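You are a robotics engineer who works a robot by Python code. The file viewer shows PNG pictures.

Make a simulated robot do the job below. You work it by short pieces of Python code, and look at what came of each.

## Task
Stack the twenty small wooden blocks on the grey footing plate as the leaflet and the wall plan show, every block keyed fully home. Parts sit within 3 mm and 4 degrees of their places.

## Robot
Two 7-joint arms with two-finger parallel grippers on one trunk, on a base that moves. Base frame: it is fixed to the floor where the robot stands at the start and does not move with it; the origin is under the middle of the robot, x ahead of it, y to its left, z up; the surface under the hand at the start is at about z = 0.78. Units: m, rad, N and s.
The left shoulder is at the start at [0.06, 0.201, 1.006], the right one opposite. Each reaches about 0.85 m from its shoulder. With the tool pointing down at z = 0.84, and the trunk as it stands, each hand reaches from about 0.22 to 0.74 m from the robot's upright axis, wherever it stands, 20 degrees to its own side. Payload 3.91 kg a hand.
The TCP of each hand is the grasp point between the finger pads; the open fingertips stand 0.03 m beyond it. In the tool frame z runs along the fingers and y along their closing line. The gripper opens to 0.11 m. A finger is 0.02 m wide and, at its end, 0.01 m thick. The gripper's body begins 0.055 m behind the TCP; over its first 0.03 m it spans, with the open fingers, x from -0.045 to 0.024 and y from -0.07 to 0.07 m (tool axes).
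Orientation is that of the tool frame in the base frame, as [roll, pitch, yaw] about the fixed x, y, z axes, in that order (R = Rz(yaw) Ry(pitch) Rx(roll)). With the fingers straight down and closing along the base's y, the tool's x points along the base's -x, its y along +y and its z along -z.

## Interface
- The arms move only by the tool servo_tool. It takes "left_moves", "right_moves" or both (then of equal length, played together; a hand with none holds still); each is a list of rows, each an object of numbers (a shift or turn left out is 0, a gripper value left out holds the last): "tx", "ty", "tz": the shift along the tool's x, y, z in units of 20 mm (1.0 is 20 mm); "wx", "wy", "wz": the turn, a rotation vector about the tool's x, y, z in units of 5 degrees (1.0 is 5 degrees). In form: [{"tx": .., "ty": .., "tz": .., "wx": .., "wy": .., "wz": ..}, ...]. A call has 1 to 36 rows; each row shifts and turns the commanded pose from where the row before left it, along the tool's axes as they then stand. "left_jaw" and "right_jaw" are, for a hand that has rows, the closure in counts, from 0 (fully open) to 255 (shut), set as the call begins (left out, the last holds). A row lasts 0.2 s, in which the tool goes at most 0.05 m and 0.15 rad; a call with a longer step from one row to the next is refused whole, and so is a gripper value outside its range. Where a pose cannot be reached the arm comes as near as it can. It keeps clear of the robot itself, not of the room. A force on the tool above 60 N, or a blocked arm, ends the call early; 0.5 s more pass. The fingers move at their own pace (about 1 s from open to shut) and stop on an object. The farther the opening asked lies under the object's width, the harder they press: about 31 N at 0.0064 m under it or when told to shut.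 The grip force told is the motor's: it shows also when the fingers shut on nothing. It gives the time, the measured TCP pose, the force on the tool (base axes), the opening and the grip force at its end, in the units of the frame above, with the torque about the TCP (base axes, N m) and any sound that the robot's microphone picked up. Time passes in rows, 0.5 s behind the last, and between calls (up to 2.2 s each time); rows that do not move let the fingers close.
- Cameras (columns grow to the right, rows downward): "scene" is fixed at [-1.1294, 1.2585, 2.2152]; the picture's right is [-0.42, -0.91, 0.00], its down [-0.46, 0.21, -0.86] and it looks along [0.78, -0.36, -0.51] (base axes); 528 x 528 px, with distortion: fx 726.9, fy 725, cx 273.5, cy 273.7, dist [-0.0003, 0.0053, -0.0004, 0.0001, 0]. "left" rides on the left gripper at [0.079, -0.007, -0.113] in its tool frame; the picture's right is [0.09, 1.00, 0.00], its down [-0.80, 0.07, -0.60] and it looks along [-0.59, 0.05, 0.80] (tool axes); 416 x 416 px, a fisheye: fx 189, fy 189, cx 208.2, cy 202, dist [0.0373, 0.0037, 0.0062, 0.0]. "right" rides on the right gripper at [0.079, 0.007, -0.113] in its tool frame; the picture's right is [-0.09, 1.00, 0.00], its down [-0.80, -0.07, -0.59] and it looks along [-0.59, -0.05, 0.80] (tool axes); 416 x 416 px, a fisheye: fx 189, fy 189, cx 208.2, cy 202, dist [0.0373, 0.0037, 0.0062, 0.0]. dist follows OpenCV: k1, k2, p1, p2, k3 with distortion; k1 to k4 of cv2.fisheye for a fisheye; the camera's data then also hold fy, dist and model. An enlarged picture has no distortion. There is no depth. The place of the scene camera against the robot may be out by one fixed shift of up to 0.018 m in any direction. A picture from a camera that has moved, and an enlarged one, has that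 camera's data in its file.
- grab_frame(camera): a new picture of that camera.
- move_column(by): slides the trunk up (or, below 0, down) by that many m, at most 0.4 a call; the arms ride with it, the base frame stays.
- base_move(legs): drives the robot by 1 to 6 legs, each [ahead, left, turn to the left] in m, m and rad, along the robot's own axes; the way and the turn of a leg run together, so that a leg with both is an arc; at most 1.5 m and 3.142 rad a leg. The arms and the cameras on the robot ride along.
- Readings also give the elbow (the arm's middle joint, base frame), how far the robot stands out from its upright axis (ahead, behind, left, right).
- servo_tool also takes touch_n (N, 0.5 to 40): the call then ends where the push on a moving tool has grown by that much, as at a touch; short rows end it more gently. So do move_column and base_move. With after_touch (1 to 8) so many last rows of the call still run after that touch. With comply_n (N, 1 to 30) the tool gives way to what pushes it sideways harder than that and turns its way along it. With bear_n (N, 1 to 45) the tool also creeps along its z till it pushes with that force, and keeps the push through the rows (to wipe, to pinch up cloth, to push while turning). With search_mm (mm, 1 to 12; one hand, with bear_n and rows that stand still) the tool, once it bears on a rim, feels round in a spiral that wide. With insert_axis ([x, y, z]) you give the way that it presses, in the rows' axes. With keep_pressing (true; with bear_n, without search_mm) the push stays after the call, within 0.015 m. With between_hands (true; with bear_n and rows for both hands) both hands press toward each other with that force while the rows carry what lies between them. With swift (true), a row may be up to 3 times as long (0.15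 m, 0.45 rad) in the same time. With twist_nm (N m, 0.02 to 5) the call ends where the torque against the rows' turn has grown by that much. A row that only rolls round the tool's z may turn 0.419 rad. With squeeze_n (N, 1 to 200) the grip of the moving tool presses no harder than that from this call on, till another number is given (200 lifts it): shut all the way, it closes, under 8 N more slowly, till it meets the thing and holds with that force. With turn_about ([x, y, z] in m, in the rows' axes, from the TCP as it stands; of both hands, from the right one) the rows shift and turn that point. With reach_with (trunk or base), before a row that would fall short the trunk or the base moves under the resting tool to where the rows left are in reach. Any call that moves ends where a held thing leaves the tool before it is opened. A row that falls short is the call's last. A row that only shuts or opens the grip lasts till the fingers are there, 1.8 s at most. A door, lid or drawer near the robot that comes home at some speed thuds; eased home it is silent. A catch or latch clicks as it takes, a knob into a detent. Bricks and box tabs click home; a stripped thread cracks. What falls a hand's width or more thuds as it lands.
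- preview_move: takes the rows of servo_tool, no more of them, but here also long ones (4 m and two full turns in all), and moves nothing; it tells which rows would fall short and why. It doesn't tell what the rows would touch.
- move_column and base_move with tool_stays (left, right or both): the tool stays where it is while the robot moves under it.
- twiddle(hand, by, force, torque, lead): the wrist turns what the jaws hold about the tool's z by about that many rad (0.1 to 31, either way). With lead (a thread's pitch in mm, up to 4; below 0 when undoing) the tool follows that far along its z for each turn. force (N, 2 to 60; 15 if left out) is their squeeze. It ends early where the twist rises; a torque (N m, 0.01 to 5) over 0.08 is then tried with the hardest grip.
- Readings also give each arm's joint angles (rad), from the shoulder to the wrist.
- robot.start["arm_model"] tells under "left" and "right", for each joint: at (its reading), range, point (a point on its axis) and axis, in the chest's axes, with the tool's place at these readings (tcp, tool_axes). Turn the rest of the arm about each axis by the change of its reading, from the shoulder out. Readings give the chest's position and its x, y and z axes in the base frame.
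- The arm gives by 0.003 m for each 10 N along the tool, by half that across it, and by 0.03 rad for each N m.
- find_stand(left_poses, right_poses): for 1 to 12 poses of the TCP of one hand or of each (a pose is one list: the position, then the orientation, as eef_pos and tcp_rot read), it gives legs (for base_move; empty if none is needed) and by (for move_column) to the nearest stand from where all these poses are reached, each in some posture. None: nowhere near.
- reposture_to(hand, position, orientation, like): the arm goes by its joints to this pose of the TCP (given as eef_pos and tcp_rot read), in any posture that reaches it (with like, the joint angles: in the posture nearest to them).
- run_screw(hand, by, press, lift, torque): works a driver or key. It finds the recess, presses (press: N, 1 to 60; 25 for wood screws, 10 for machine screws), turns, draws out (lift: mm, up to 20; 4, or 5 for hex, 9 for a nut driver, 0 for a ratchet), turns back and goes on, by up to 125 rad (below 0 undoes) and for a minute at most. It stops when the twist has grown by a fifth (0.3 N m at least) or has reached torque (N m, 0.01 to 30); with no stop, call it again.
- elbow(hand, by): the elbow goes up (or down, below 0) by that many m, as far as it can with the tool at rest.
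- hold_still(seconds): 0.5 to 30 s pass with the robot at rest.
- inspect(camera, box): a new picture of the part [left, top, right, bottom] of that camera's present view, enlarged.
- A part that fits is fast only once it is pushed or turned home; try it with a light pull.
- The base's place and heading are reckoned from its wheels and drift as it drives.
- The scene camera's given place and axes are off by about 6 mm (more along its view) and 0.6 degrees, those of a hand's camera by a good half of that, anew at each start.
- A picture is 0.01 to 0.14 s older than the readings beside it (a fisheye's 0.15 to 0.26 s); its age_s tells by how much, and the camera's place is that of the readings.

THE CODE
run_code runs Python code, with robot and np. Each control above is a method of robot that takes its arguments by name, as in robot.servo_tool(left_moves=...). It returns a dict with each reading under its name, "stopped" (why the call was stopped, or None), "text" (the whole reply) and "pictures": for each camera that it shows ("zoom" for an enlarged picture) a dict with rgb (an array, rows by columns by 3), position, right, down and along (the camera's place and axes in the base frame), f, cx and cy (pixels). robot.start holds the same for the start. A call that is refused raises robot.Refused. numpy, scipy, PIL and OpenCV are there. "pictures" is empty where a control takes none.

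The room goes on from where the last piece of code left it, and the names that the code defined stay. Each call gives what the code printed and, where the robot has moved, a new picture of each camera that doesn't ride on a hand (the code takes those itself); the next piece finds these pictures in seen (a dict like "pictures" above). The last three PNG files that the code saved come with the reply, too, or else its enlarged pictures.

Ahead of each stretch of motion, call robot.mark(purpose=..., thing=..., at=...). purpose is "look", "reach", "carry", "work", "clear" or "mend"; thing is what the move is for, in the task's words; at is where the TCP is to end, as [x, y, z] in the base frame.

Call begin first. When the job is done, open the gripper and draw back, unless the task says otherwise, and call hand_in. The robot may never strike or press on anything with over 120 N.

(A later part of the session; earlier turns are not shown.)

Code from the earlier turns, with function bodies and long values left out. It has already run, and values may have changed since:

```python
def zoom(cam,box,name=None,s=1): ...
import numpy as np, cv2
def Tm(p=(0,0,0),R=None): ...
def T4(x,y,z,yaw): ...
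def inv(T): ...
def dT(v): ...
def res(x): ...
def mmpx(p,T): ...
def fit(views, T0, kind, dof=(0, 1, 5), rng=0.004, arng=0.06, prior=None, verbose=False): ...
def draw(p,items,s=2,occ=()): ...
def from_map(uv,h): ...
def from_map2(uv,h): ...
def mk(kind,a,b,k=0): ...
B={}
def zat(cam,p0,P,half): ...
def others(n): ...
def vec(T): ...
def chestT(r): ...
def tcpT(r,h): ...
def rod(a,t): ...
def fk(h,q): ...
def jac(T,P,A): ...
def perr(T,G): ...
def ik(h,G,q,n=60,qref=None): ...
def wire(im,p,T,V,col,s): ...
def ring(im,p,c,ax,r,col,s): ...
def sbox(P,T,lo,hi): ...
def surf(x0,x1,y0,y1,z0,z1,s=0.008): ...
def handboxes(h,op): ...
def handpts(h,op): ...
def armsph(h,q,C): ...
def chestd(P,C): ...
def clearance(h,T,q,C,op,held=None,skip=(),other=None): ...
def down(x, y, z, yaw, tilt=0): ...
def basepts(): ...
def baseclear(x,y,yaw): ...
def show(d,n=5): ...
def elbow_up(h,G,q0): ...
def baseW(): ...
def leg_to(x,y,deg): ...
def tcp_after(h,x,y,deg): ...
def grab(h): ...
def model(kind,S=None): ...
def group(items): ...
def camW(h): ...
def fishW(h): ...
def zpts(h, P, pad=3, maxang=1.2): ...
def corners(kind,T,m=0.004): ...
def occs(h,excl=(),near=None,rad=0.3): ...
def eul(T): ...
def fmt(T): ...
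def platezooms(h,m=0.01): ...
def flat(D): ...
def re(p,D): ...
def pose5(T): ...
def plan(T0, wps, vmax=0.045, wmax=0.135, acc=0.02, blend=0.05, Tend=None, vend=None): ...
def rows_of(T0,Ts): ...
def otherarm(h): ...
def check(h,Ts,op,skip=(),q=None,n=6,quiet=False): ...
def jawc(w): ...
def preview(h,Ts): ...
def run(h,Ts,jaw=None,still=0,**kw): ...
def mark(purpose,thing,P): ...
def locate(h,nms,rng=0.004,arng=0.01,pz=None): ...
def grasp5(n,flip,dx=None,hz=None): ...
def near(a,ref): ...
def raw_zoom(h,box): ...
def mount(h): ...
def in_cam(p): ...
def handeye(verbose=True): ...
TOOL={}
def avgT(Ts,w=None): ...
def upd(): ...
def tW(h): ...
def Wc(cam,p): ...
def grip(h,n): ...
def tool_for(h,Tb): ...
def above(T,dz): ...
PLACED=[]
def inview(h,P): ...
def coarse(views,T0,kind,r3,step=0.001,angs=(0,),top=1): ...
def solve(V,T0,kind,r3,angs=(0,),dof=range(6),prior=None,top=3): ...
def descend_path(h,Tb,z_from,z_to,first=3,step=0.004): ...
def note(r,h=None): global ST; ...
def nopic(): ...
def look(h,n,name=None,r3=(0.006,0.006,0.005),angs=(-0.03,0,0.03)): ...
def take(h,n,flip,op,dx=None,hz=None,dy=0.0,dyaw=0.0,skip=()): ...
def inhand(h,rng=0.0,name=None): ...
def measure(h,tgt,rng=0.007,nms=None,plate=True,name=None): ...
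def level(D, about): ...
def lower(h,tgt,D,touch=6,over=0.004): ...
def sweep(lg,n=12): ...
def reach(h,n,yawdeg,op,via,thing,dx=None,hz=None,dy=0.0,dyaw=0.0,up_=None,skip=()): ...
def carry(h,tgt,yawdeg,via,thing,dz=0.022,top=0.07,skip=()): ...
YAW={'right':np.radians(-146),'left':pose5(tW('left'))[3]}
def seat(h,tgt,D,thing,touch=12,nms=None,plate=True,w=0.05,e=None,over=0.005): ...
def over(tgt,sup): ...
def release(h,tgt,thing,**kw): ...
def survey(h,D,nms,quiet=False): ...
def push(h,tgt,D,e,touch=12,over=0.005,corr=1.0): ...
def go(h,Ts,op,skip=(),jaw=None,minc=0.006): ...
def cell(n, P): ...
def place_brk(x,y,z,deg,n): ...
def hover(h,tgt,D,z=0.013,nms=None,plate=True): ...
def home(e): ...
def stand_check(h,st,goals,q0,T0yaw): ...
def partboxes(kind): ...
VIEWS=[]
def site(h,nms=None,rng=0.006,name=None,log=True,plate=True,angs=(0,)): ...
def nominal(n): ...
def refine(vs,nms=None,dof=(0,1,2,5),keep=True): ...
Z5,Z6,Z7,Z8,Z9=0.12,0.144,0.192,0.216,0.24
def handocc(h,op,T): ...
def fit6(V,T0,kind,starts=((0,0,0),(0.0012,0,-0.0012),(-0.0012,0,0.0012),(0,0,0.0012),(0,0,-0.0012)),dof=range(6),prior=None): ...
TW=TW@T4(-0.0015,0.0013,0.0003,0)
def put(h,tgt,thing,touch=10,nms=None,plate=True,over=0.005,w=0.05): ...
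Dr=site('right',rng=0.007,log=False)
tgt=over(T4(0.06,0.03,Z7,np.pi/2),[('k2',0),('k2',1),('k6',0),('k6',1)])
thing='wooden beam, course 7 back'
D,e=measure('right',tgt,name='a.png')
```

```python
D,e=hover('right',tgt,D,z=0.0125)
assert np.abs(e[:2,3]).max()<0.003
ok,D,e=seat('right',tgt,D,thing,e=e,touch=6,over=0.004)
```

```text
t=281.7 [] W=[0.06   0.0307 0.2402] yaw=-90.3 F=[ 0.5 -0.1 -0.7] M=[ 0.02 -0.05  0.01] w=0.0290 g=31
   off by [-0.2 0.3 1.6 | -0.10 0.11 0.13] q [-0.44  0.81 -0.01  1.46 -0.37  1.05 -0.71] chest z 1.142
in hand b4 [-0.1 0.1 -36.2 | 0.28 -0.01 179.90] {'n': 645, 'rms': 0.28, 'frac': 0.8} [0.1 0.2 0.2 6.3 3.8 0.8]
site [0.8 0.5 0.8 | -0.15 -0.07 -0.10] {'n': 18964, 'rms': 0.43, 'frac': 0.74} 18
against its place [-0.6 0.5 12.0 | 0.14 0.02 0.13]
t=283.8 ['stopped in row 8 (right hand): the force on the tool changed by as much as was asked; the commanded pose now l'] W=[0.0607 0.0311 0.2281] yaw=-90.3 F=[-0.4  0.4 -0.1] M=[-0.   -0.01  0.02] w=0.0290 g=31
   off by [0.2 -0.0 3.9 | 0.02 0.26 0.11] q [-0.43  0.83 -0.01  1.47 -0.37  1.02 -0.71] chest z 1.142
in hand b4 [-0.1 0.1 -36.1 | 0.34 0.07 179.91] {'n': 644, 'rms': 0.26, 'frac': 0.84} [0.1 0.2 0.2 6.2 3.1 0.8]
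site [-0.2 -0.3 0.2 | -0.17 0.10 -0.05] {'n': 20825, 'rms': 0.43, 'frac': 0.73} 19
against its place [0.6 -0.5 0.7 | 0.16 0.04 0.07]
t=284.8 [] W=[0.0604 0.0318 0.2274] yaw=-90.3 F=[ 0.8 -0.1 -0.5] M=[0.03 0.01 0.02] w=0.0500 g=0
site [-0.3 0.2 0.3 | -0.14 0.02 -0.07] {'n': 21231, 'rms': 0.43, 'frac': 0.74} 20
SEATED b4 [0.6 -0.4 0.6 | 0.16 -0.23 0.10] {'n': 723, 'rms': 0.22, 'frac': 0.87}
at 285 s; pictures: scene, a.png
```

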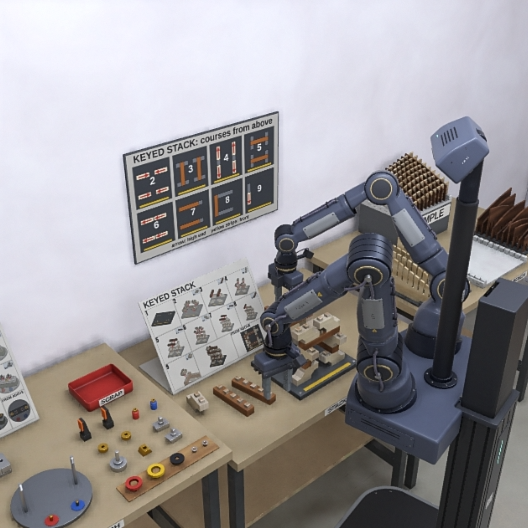

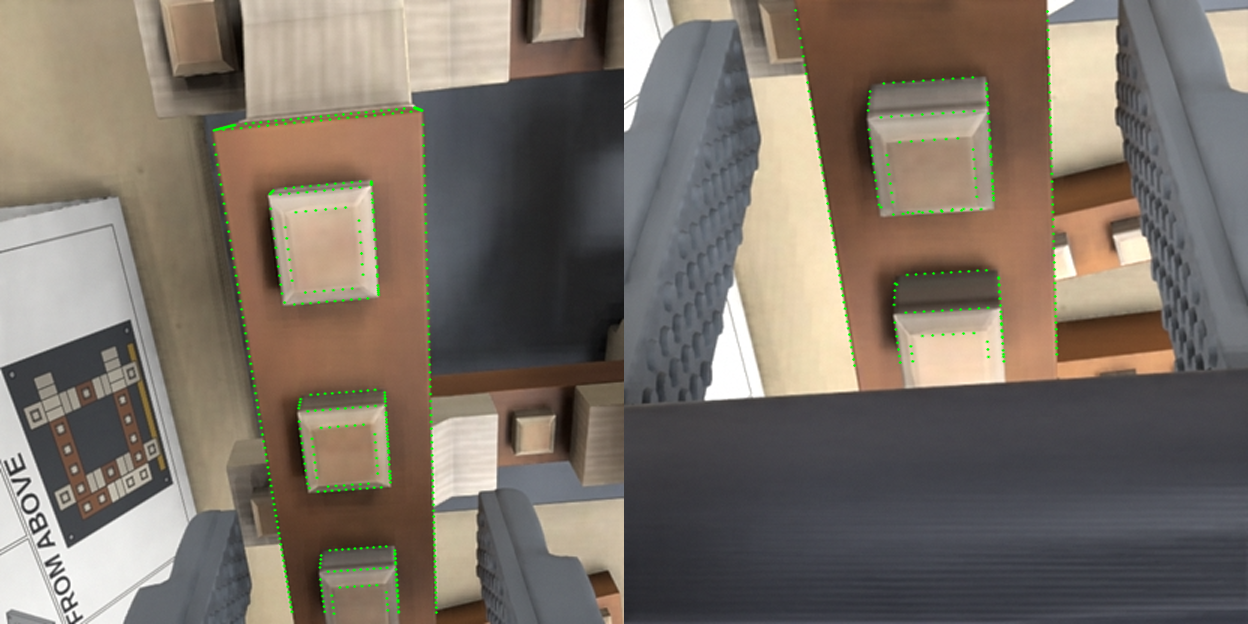

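```python
p0=pose5(tW('right')); Ts=plan(tW('right'),[(p0[0],p0[1],0.32,p0[3],0,0.04),(0.03,-0.14,0.33,p0[3]-0.7,0,0.07),(0.02,-0.25,0.29,p0[3]-np.radians(90),0)])
mark('clear',thing,Ts[-1][:3,3]); go('right',Ts,0.05); YAW['right']-=np.pi/2
Dr=site('right',rng=0.008,name='a.png'); refine(VIEWS[-2:],['k4','k5','b4','k6','k2'])
YAW['left']=near(pose5(tW('left'))[3],np.pi); print(np.degrees(YAW['left']),tW('left')[:3,3])
G=reach('left','b2',191,0.048,[],'wooden beam for course 7',hz=0.005)
tgt=over(T4(-0.06,0.03,Z7,-np.pi/2),[('k4',0),('k4',1),('k5',0),('k5',1)]); print(fmt(tgt)); thing='wooden beam, course 7 front'
```

```text
check rows=16 ikerr=0.0000 lim=0.77 q=[-0.27  0.25 -0.43  1.87 -0.29  1.01  0.23] :: tip+/b4 10, tip+/k2 22, tip+/k6 23, tip+/b5 59
t=289.3 [] W=[ 0.02   -0.2507  0.2898] yaw=179.7 F=[0.2 0.6 0.5] M=[-0.01 -0.02 -0.02] w=0.0500 g=0
   off by [-0.0 -0.7 -0.2 | 0.31 -0.11 -0.04] q [-0.25  0.24 -0.4   1.88 -0.3   1.    0.24] chest z 1.144
site [1.2 -2.3 0.5 | -0.17 0.17 0.00] {'n': 44051, 'rms': 0.35, 'frac': 0.79} 22
k4 [-0.2 0.9 -0.5 | 0.00 0.00 -0.13] 2588 0.82 
k5 [0.2 0.6 -0.5 | 0.00 0.00 -0.37] 7419 0.85 
b4 [0.4 0.5 -0.2 | 0.00 0.00 -0.45] 5236 0.9 
k6 [-0.1 0.7 -0.5 | 0.00 0.00 -0.52] 3909 0.61 
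k2 [0.1 -0.9 0.8 | 0.00 0.00 -0.44] 1880 0.64 
171.1164474955872 [-0.2397  0.3377  0.2378]
check rows=11 ikerr=0.0000 lim=0.38 q=[-0.    0.97  0.01  1.67 -0.67  0.61  0.57] :: tip+/b2 24, tip+/b1 36, tip-/b2 48, tip+/table 52, tip-/plate 53, body/b4 57, body/k2 58
t=292.6 [] W=[0.0056 0.2124 0.0652] yaw=-168.9 F=[-0.8 -0.3 -0.4] M=[ 0.01 -0.01  0.01] w=0.0478 g=0
   off by [-0.6 1.5 1.0 | 0.04 -0.01 0.00] q [-0.03  0.96 -0.01  1.69 -0.64  0.59  0.56] chest z 1.142
b2 map [6.3 210.9 -17.8 | 0.00 0.00 11.06] seen [7.8 211.8 -17.6 | 0.00 0.00 11.08] {'n': 899, 'rms': 0.34, 'frac': 0.81}
check rows=4 ikerr=0.0000 lim=0.97 q=[-0.01  1.09 -0.05  1.63 -0.67  0.51  0.57] :: tip+/table 5, tip-/b2 9, tip-/table 10, fin+/b1 21, tip+/b1 24, fin-/plate 39
t=293.7 [] W=[0.0083 0.2104 0.0159] yaw=-168.9 F=[ 0.1 -0.3  0.2] M=[ 0.01 -0.    0.  ] w=0.0478 g=0
   off by [2.0 -0.4 -1.4 | -0.01 0.07 0.01] q [-0.02  1.09 -0.05  1.64 -0.66  0.51  0.57] chest z 1.142
t=294.7 [] W=[0.0082 0.2106 0.0169] yaw=-169.0 F=[0.7 0.3 1.1] M=[-0.02 -0.    0.01] w=0.0287 g=31
in hand b2 [-0.0 -0.3 -35.6 | 0.23 0.08 179.90] {'n': 610, 'rms': 0.33, 'frac': 0.84} [0.1 0.2 0.2 6.4 3.2 1. ]
[-59.9 30.7 191.3 | 0.00 0.00 -89.78]
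at 295 s; pictures: scene, a.png
```

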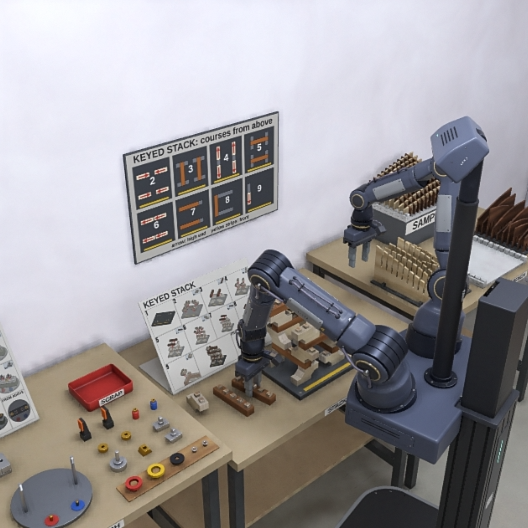

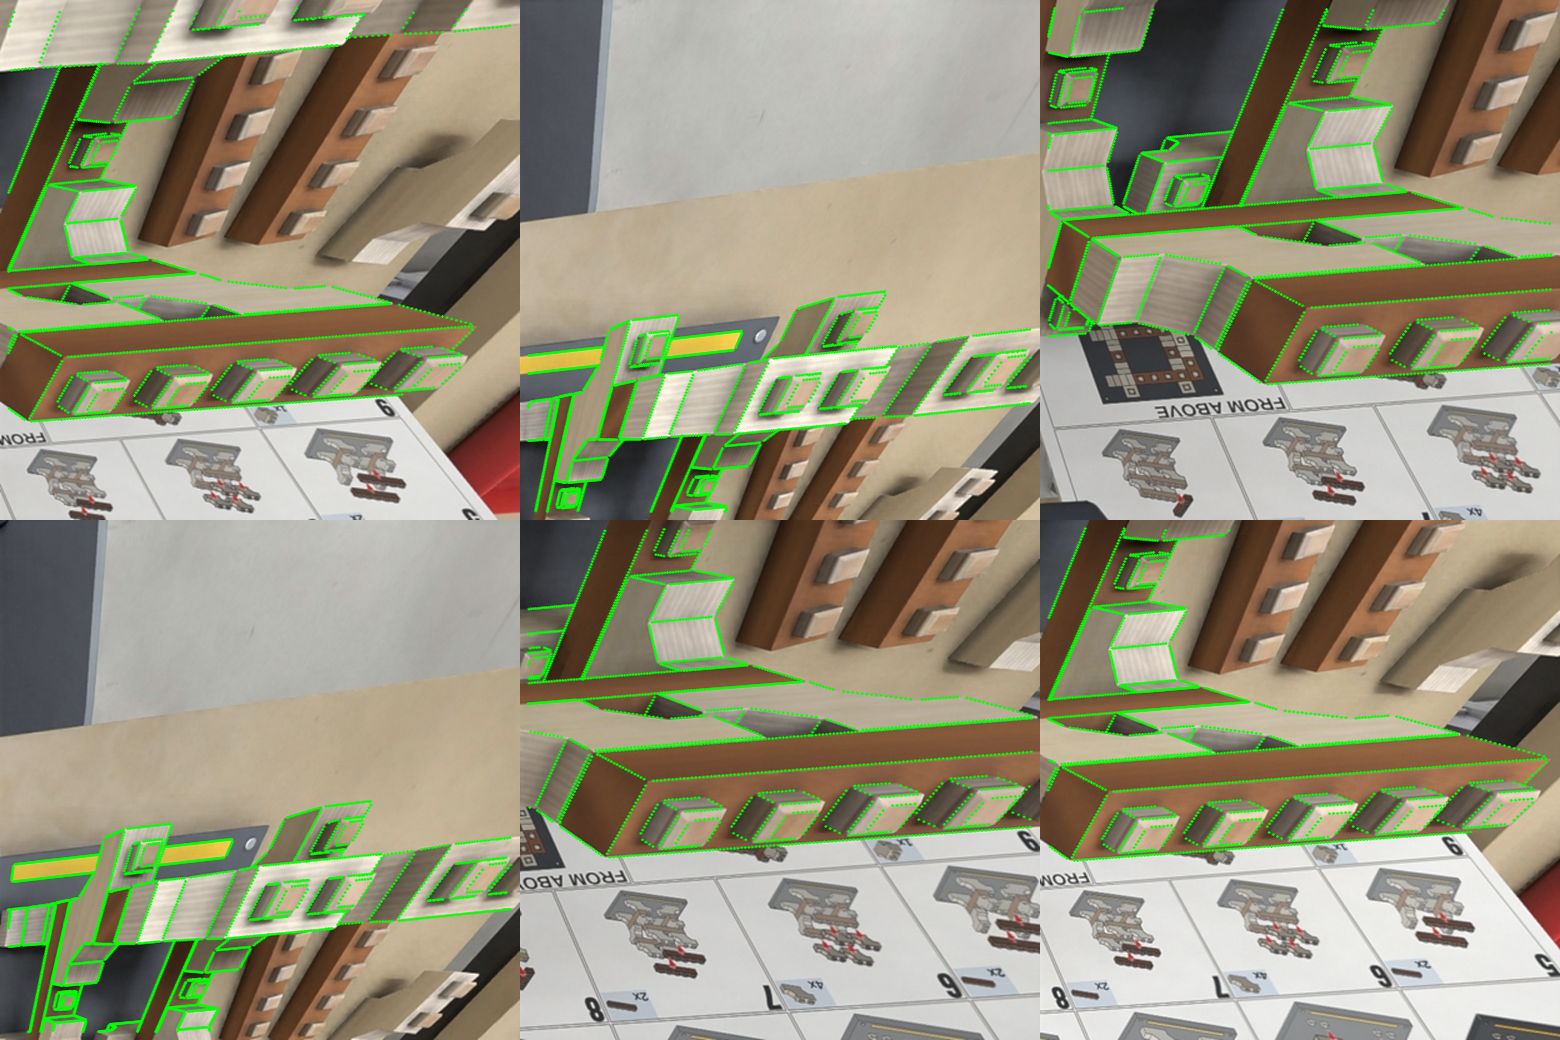

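```python
B['k2']['T']=T4(0.0604,0.0604,0.1436,np.radians(89.5))
carry('left',tgt,90,[(None,0.22,0.27,0.25,0.08),(-0.04,0.14,0.305,0.85,0.05)],thing,top=0.045,dz=0.019)
D,e=measure('left',tgt,name='a.png')
D,e=hover('left',tgt,D,z=0.0125)
assert np.abs(e[:2,3]).max()<0.003
ok,D,e=seat('left',tgt,D,thing,e=e,touch=6,over=0.004)
```

```text
check rows=19 ikerr=0.0000 lim=0.81 q=[-0.19  0.69  0.54  1.84 -0.71  1.06 -0.64] :: held/k4 8, held/k5 8, tip+/b1 33, held/b4 41, held/plate 49, body/b4 54, body/k2 55
t=299.0 [] W=[-0.0626  0.0309  0.2461] yaw=90.7 F=[ 0.7 -0.4 -0.8] M=[0.   0.01 0.02] w=0.0287 g=31
   off by [-2.5 0.1 0.2 | -0.27 0.07 0.38] q [-0.2   0.68  0.54  1.85 -0.7   1.05 -0.63] chest z 1.142
in hand b2 [-0.1 0.2 -35.3 | -0.61 -0.09 180.00] {'n': 611, 'rms': 0.26, 'frac': 0.81} [0.1 0.2 0.2 5.8 2.8 0.9]
site [-1.4 -1.9 -0.4 | -0.07 0.42 -0.02] {'n': 17087, 'rms': 0.39, 'frac': 0.78} 17
against its place [-1.5 -3.2 19.5 | -0.49 -0.38 0.49]
t=299.9 [] W=[-0.0582  0.0299  0.2388] yaw=89.9 F=[-0.3  0.4 -0.8] M=[ 0.01  0.02 -0.01] w=0.0287 g=31
   off by [1.5 0.8 -0.3 | 0.30 -0.11 -0.33] q [-0.21  0.7   0.52  1.85 -0.73  1.04 -0.62] chest z 1.142
in hand b2 [-0.1 0.2 -35.3 | -0.65 -0.12 -179.99] {'n': 612, 'rms': 0.26, 'frac': 0.8} [0.1 0.2 0.2 5.9 2.9 0.9]
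site [0.1 -1.1 -0.0 | 0.01 0.28 -0.12] {'n': 16432, 'rms': 0.39, 'frac': 0.77} 17
against its place [-0.3 0.5 12.0 | -0.08 0.19 -0.21]
t=302.0 ['stopped in row 8 (left hand): the force on the tool changed by as much as was asked; the commanded pose now li'] W=[-0.058   0.0289  0.2266] yaw=89.8 F=[-0.  -0.8  0. ] M=[-0.04  0.04 -0.03] w=0.0287 g=31
   off by [0.8 -0.8 3.8 | -0.02 0.13 -0.26] q [-0.21  0.72  0.51  1.86 -0.75  1.01 -0.61] chest z 1.142
in hand b2 [-0.1 0.3 -35.2 | -0.83 -0.20 -179.97] {'n': 604, 'rms': 0.32, 'frac': 0.76} [0.1 0.2 0.2 6.4 2.6 1. ]
site [0.0 -2.2 -0.6 | -0.10 0.25 -0.08] {'n': 16074, 'rms': 0.41, 'frac': 0.75} 18
against its place [0.1 0.8 0.6 | -0.34 0.01 -0.29]
t=302.8 [] W=[-0.0579  0.0287  0.2262] yaw=89.8 F=[ 0.3 -0.3 -0.7] M=[ 0.03 -0.01 -0.03] w=0.0498 g=0
site [0.0 -1.9 -0.4 | -0.06 0.36 -0.10] {'n': 15642, 'rms': 0.42, 'frac': 0.73} 18
SEATED b2 [0.2 0.5 0.3 | 0.03 -0.11 -0.19] {'n': 679, 'rms': 0.23, 'frac': 0.82}
at 303 s; pictures: scene, a.png
```

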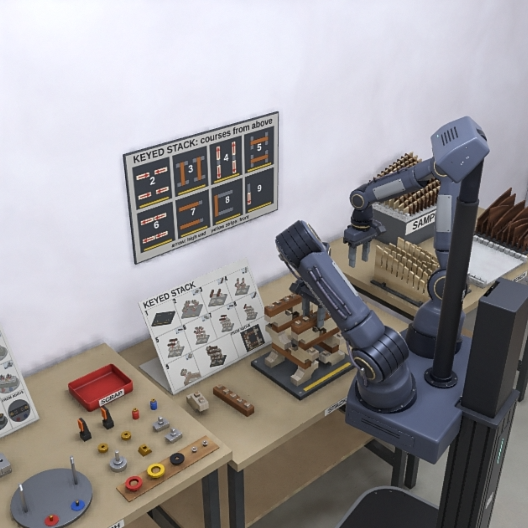

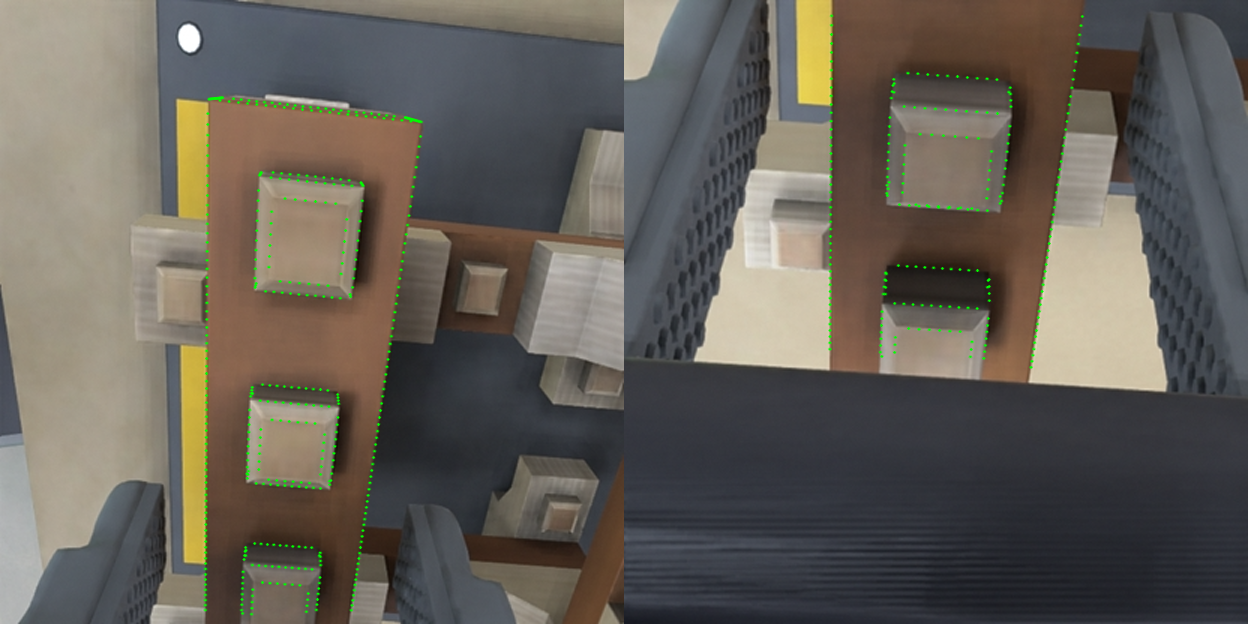

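```python
Tk=tW('left'); upd(); Dr=site('right',rng=0.007,log=False); refine(VIEWS[-3:],['b2','b4']); TOOL['left']=TW@Tk
G=reach('left','b1',184,0.05,[(None,None,0.32,0.0,0.04),(-0.02,0.22,0.31,0.7,0.07)],'wooden beam for course 8',hz=0.005)
tgt=over(T4(0,0.09,Z8,0),[('b2',cell('b2',[-0.06,0.09,0.2])),('b4',cell('b4',[0.06,0.09,0.2]))]); print(fmt(tgt)); thing='wooden beam, course 8'
carry('left',tgt,180,[(None,0.27,0.27,0.4,0.08),(0.0,0.18,0.32,0.9,0.05)],thing,top=0.045,dz=0.019)
D,e=measure('left',tgt,name='a.png')
D,e=hover('left',tgt,D,z=0.0125)
refine(VIEWS[-2:],['b2','b4'],keep=False)
```

```text
site [2.4 -1.6 0.7 | -0.09 0.13 -0.08] {'n': 43698, 'rms': 0.36, 'frac': 0.79} 22
b2 [0.5 0.9 -0.7 | 0.00 0.00 0.03] 2988 0.9 
b4 [0.3 0.5 -0.3 | 0.00 0.00 -0.44] 9189 0.81 
check rows=19 ikerr=0.0000 lim=0.78 q=[ 0.16  0.95  0.03  1.59 -0.64  0.66  0.24] :: tip-/b2 10, tip-/k4 21, tip-/k5 21, tip+/b1 25, tip-/b1 31, tip+/k1 50, tip+/table 52
t=307.1 [] W=[0.012  0.2838 0.064 ] yaw=-176.0 F=[-0.6  0.2  0.1] M=[0.03 0.01 0.03] w=0.0498 g=0
   off by [0.9 -1.5 -0.3 | -0.11 -0.04 0.01] q [ 0.14  0.94  0.02  1.6  -0.62  0.65  0.24] chest z 1.142
b1 map [11.2 285.3 -17.8 | 0.00 0.00 3.98] seen [13.5 283.8 -18.9 | 0.00 0.00 3.93] {'n': 893, 'rms': 0.34, 'frac': 0.81}
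check rows=4 ikerr=0.0000 lim=1.00 q=[ 0.16  1.06 -0.01  1.55 -0.65  0.57  0.25] :: tip+/table 5, tip-/b1 10, tip+/b1 10, body/k1 43, fin+/k1 44, tip+/k1 50
t=308.2 [] W=[0.0142 0.2839 0.0168] yaw=-176.0 F=[-0.2  0.4 -0.5] M=[-0.   -0.01 -0.03] w=0.0498 g=0
   off by [3.1 -1.4 -0.5 | -0.15 -0.03 0.04] q [ 0.16  1.06 -0.01  1.55 -0.64  0.57  0.25] chest z 1.142
t=309.2 [] W=[0.0138 0.2836 0.0167] yaw=-176.0 F=[0.5 0.  1. ] M=[-0.04 -0.07 -0.04] w=0.0291 g=31
in hand b1 [1.2 -0.3 -35.6 | 0.60 0.09 179.91] {'n': 616, 'rms': 0.31, 'frac': 0.81} [0.1 0.2 0.2 6.8 3.  1. ]
[0.7 90.7 215.3 | 0.00 0.00 -0.15]
check rows=13 ikerr=0.0000 lim=0.80 q=[-0.28  0.64  0.22  1.64 -0.49  1.09  0.54] :: held/b4 8, held/b2 8, held/k2 32, held/k4 32, body/k1 54, held/k1 59
t=312.3 [] W=[0.0012 0.0899 0.2691] yaw=-179.8 F=[ 0.1 -0.  -0.9] M=[-0.02 -0.04 -0.01] w=0.0291 g=31
   off by [-0.5 -0.9 -0.8 | 0.36 0.11 0.23] q [-0.29  0.64  0.22  1.65 -0.5   1.09  0.56] chest z 1.143
in hand b1 [1.0 0.0 -35.5 | -0.04 -0.15 179.91] {'n': 603, 'rms': 0.3, 'frac': 0.77} [0.1 0.2 0.1 6.6 2.9 1. ]
site [2.1 -1.4 -1.0 | -0.21 0.22 -0.00] {'n': 30681, 'rms': 0.41, 'frac': 0.74} 24
against its place [-3.5 -0.5 19.7 | -0.07 -0.35 0.23]
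t=313.2 [] W=[0.0046 0.0905 0.2616] yaw=179.6 F=[ 0.2  0.4 -1.1] M=[0.   0.01 0.  ] w=0.0291 g=31
   off by [-0.3 0.2 -0.3 | -0.06 -0.29 -0.29] q [-0.28  0.66  0.22  1.64 -0.51  1.07  0.55] chest z 1.143
in hand b1 [0.8 0.1 -35.6 | -0.13 -0.51 179.90] {'n': 599, 'rms': 0.32, 'frac': 0.77} [0.1 0.2 0.2 6.7 3.1 1. ]
site [1.5 -1.3 -0.7 | -0.19 0.18 -0.07] {'n': 30769, 'rms': 0.43, 'frac': 0.72} 23
against its place [0.8 0.1 11.6 | -0.16 -0.62 -0.24]
b2 [0.5 1.0 -0.2 | 0.00 0.00 0.00] 11428 0.78 
b4 [0.2 0.8 -0.2 | 0.00 0.00 -0.29] 1988 0.8
at 313 s; pictures: scene, a.png
```

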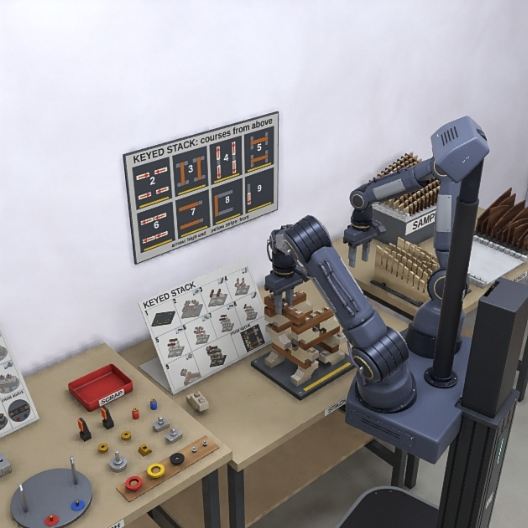

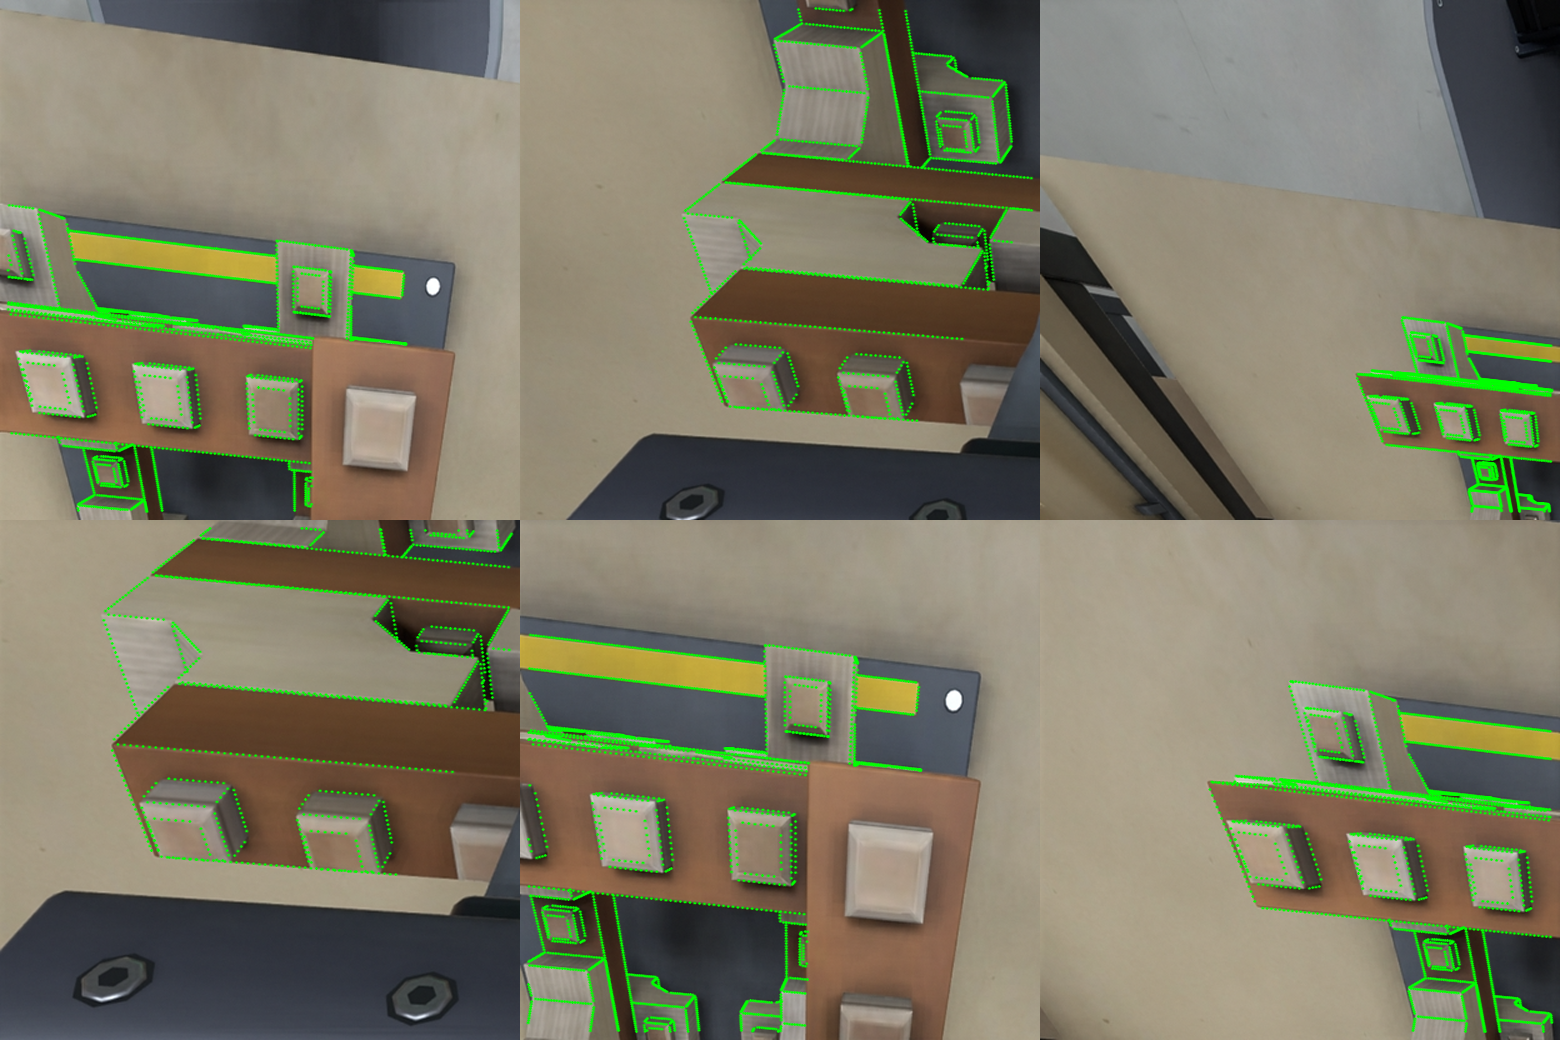

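```python
def gentle(h,tgt,D,e,zend,touch=2.5,rc=0.6):
    Tb=D@tgt; v=vec(e); z0=e[2,3]; n=max(1,int(np.ceil((z0-zend)/0.002))); u=np.r_[0,0,0,v[3]*(1-rc),v[4]*(1-rc),0]
    Ts=[tool_for(h,Tb@dT(np.r_[0,0,z,u[3:]])) for z in np.r_[z0,np.linspace(z0,zend,n+1)[1:]]]
    return run(h,Ts,still=2,touch_n=touch)
tgt=Tm((0,0.0002,0.0004))@tgt
e=inv(D@tgt)@B['b1']['T']
gentle('left',tgt,D,e,0.0005)
D,e=measure('left',tgt,rng=0.004,nms=[n for n in PLACED if B[n]['T'][2,3]<0.13])
o=survey('left',D,['b2','b4'])
zoom('scene',[250,280,360,390],'a.png',2)
```

```text
t=315.2 [] W=[0.0053 0.0903 0.2507] yaw=179.8 F=[ 0.  -0.9  0.7] M=[-0.01 -0.03  0.03] w=0.0291 g=32
   off by [1.3 -0.2 -0.2 | -0.09 -0.03 -0.04] q [-0.28  0.68  0.21  1.65 -0.51  1.05  0.55] chest z 1.143
in hand b1 [0.8 0.0 -35.6 | -0.11 -0.47 179.93] {'n': 604, 'rms': 0.28, 'frac': 0.77} [0.1 0.2 0.2 6.5 3.  0.9]
site [2.5 -2.1 -1.0 | -0.35 0.06 -0.09] {'n': 9188, 'rms': 0.32, 'frac': 0.83} 15
against its place [0.7 0.0 1.0 | 0.02 -0.12 0.01]
b2 [-0.1 0.7 0.9 | 0.28 0.19 -0.31] {'n': 1063, 'rms': 0.26, 'frac': 0.89} [0.3 0.1 0.4 2.8 5.  0.9]
b4 [1.8 1.1 3.2 | -0.48 -0.91 0.57] {'n': 302, 'rms': 0.23, 'frac': 1.03} [1.  1.  1.5 7.2 9.  7. ]
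at 315 s; pictures: scene, a.png
```

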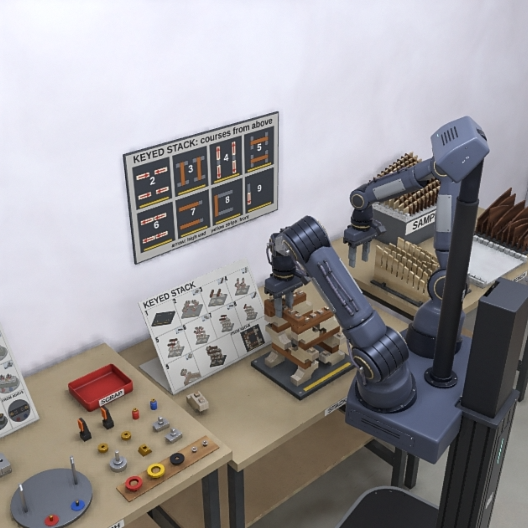

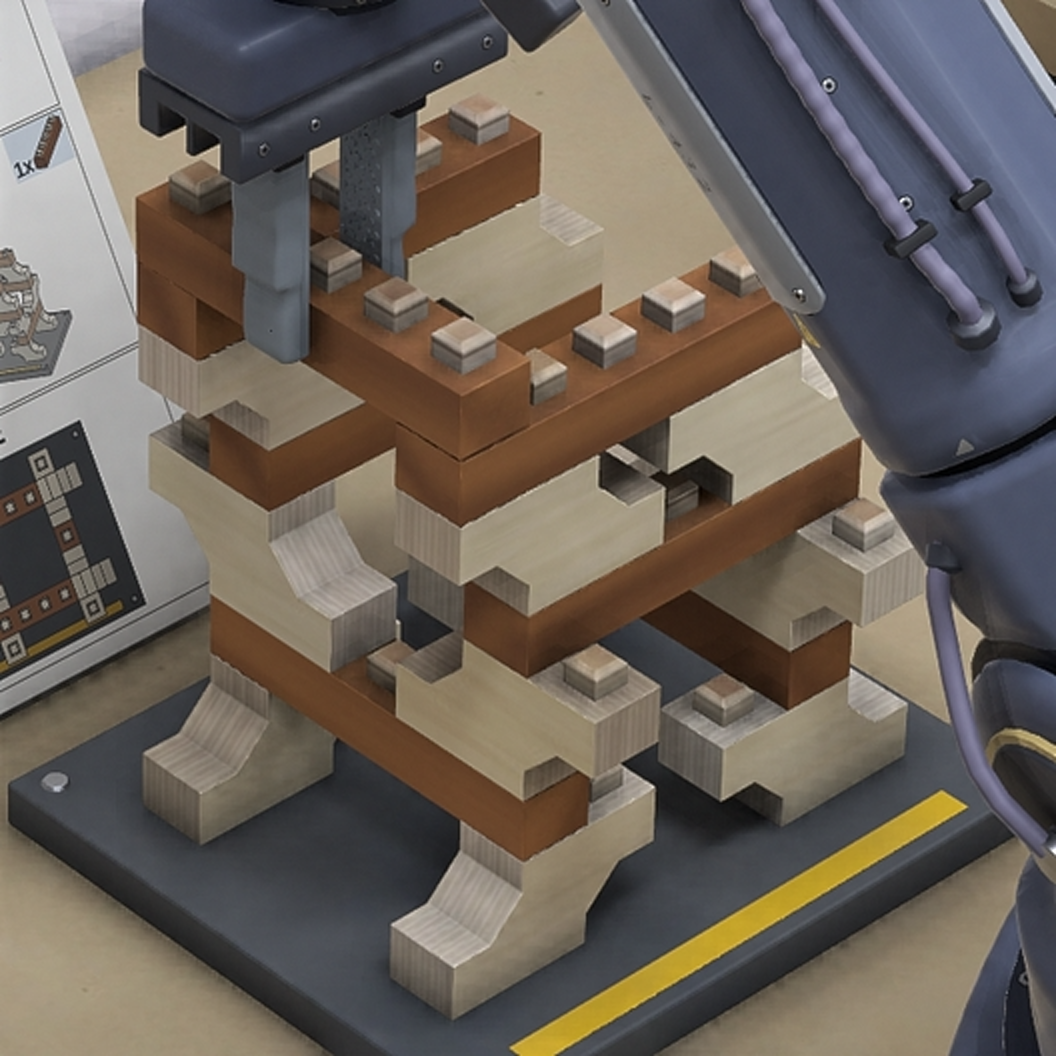

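```python
e=release('left',tgt,thing,name=None)
zoom('scene',[255,275,343,363],'a.png',2)
Tk=tW('left'); upd(); Dr=site('right',rng=0.007,log=False); refine(VIEWS[-2:],['b2','b4','b1']); TOOL['left']=TW@Tk
G=reach('left','k1',170,0.048,[(None,None,0.345,0.0,0.04),(0.03,0.26,0.33,0.6,0.08)],'wooden bracket for course 9',hz=0.018)
tgt=place_brk(-0.03,0.09,Z9,180,'b1'); print(fmt(tgt)); thing='wooden bracket, course 9'
carry('left',tgt,180,[(None,0.355,0.27,0.4,0.09),(0.0,0.2,0.355,0.9,0.06)],thing,top=0.045,dz=0.019)
D,e=measure('left',tgt,name='b.png')
D,e=hover('left',tgt,D,z=0.0128)
refine(VIEWS[-2:],['b1','b2'],keep=False)
```

```text
t=316.0 [] W=[0.0045 0.09   0.2505] yaw=179.9 F=[0.5 0.  0.5] M=[0.02 0.   0.01] w=0.0497 g=0
site [1.5 -2.0 -0.2 | -0.26 0.20 -0.09] {'n': 26456, 'rms': 0.41, 'frac': 0.74} 22
SEATED b1 [0.4 0.2 0.2 | -0.09 -0.41 0.06] {'n': 676, 'rms': 0.24, 'frac': 0.81}
site [2.0 -1.6 0.1 | -0.09 0.16 -0.08] {'n': 43787, 'rms': 0.36, 'frac': 0.79} 22
b2 [0.5 0.8 -0.5 | 0.00 0.00 -0.06] 8340 0.8 
b4 [0.4 0.8 -0.4 | 0.00 0.00 -0.51] 5454 0.82 
b1 [0.9 1.3 -0.4 | 0.00 0.00 -0.20] 416 0.82 (not used)
check rows=14 ikerr=0.0000 lim=0.72 q=[ 0.3   1.02  0.12  1.2  -0.57  0.92 -0.28] :: tip+/b1 10, tip+/k1 24, fin+/lbench 31, tip+/lbench 38, tip-/b4 39, tip-/b2 41, tip-/k2 53
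t=319.3 [] W=[0.0699 0.3789 0.0869] yaw=170.2 F=[-0.8  0.1 -0.6] M=[-0.01 -0.01  0.01] w=0.0481 g=0
   off by [1.9 1.2 -1.4 | 0.14 0.29 -0.02] q [ 0.29  1.02  0.11  1.2  -0.56  0.92 -0.28] chest z 1.141
k1 map [64.1 378.4 -17.8 | 0.00 0.00 170.26] seen [66.0 377.2 -19.6 | 0.00 0.00 170.31] {'n': 444, 'rms': 0.26, 'frac': 0.81}
check rows=4 ikerr=0.0000 lim=0.92 q=[ 0.32  1.14  0.09  1.16 -0.58  0.83 -0.27] :: tip-/k1 8, tip+/k1 9, body/lbench 14, tip+/table 18, tip-/table 24, fin+/lbench 29
t=320.7 [] W=[0.0707 0.3761 0.0295] yaw=170.2 F=[ 0.4 -0.5 -0.1] M=[ 0.05  0.02 -0.02] w=0.0481 g=0
   off by [2.7 -1.6 -0.7 | -0.25 -0.08 -0.09] q [ 0.32  1.13  0.09  1.16 -0.57  0.83 -0.27] chest z 1.141
t=321.9 [] W=[0.0713 0.3761 0.0295] yaw=170.2 F=[ 0.6 -2.1  0.8] M=[-0.03  0.02  0.02] w=0.0288 g=31
in hand k1 [4.9 0.1 -48.6 | 0.14 0.04 -0.48] {'n': 362, 'rms': 0.28, 'frac': 0.82} [0.2 0.3 0.2 6.4 3.  2.7]
[-29.0 91.1 239.5 | 0.00 0.00 179.91]
check rows=15 ikerr=0.0000 lim=0.70 q=[-0.31  0.53  0.23  1.69 -0.46  1.16  0.55] :: held/b1 8, body/lbench 17, held/b2 34, held/foot 48, held/leaflet 49, held/b4 50, tip+/lbench 56
t=325.4 [] W=[-0.0241  0.0897  0.3091] yaw=-179.2 F=[-0.8 -0.6  0.4] M=[-0.01  0.01 -0.02] w=0.0288 g=32
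   off by [-0.0 -1.5 2.0 | -0.20 0.29 0.37] q [-0.29  0.53  0.27  1.68 -0.47  1.18  0.57] chest z 1.142
in hand k1 [4.9 0.2 -48.4 | 0.24 0.00 -0.47] {'n': 365, 'rms': 0.32, 'frac': 0.85} [0.2 0.3 0.3 6.1 3.1 2.8]
site [1.6 -2.7 0.2 | -0.31 0.20 -0.01] {'n': 32978, 'rms': 0.34, 'frac': 0.78} 24
against its place [2.8 0.5 21.4 | -0.01 -0.13 0.39]
t=326.5 [] W=[-0.0205  0.0912  0.3005] yaw=-179.9 F=[ 0.5 -0.3 -1. ] M=[-0.01  0.01 -0.04] w=0.0288 g=31
   off by [0.9 1.1 -0.0 | 0.08 -0.05 -0.27] q [-0.29  0.55  0.26  1.69 -0.48  1.16  0.56] chest z 1.142
in hand k1 [4.9 0.2 -48.4 | 0.24 -0.03 -0.45] {'n': 366, 'rms': 0.32, 'frac': 0.84} [0.2 0.3 0.3 6.2 3.1 2.8]
site [2.8 -1.1 0.1 | -0.19 0.06 -0.12] {'n': 34497, 'rms': 0.35, 'frac': 0.77} 26
against its place [-0.1 -0.1 12.7 | 0.03 -0.12 -0.13]
b1 [1.0 1.1 -1.3 | 0.00 0.00 -0.07] 1666 0.89 
b2 [0.6 0.8 -0.6 | 0.00 0.00 -0.12] 13999 0.86
at 327 s; pictures: scene, a.png, b.png
```

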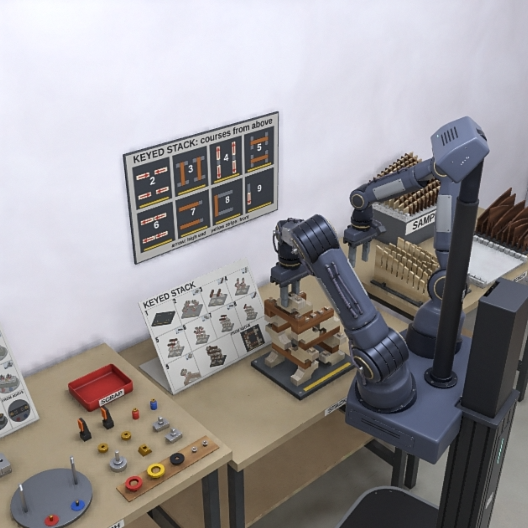

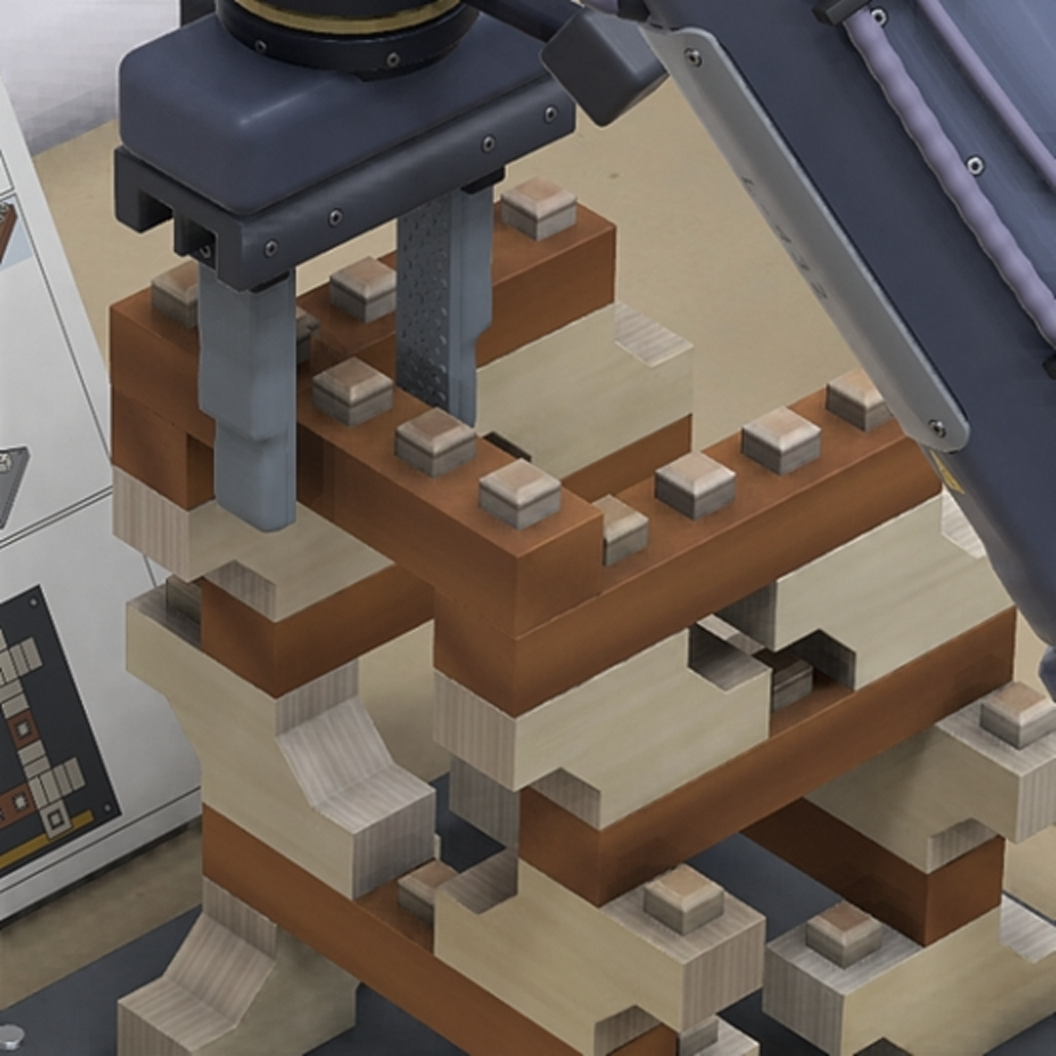

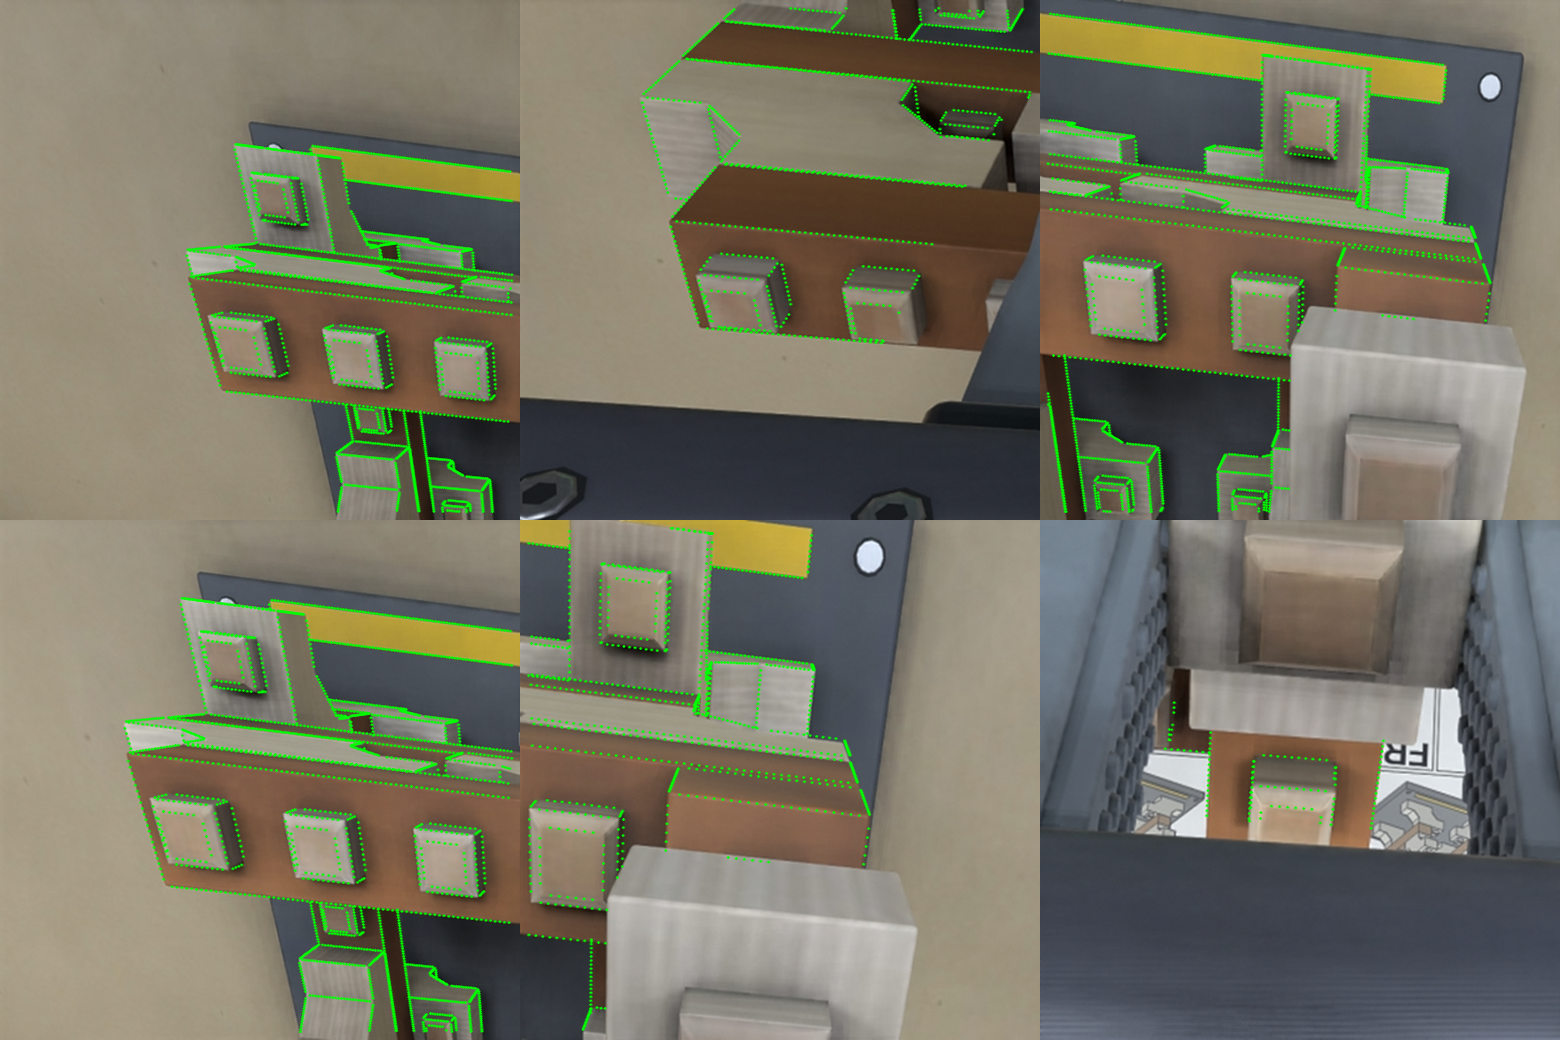

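```python
gentle('left',tgt,D,e,0.0004)
D,e=measure('left',tgt,rng=0.004)
z_=zoom('scene',[255,270,343,358],'a.png',2)
```

```text
t=328.0 ['stopped in row 5 (left hand): the force on the tool changed by as much as was asked; the commanded pose now li'] W=[-0.0208  0.0909  0.296 ] yaw=-179.9 F=[-0.1 -0.2  0.1] M=[ 0.02 -0.02  0.  ] w=0.0288 g=30
   off by [-0.1 -0.2 7.8 | -0.07 0.14 -0.12] q [-0.28  0.56  0.26  1.7  -0.48  1.14  0.56] chest z 1.142
in hand k1 [5.0 0.2 -48.4 | 0.25 -0.04 -0.42] {'n': 369, 'rms': 0.31, 'frac': 0.84} [0.2 0.3 0.3 6.  3.1 2.7]
site [2.0 -1.8 -0.2 | -0.25 0.13 -0.13] {'n': 34165, 'rms': 0.36, 'frac': 0.77} 26
against its place [-0.3 -0.3 8.5 | 0.03 -0.13 -0.09]
at 328 s; pictures: scene, a.png
```

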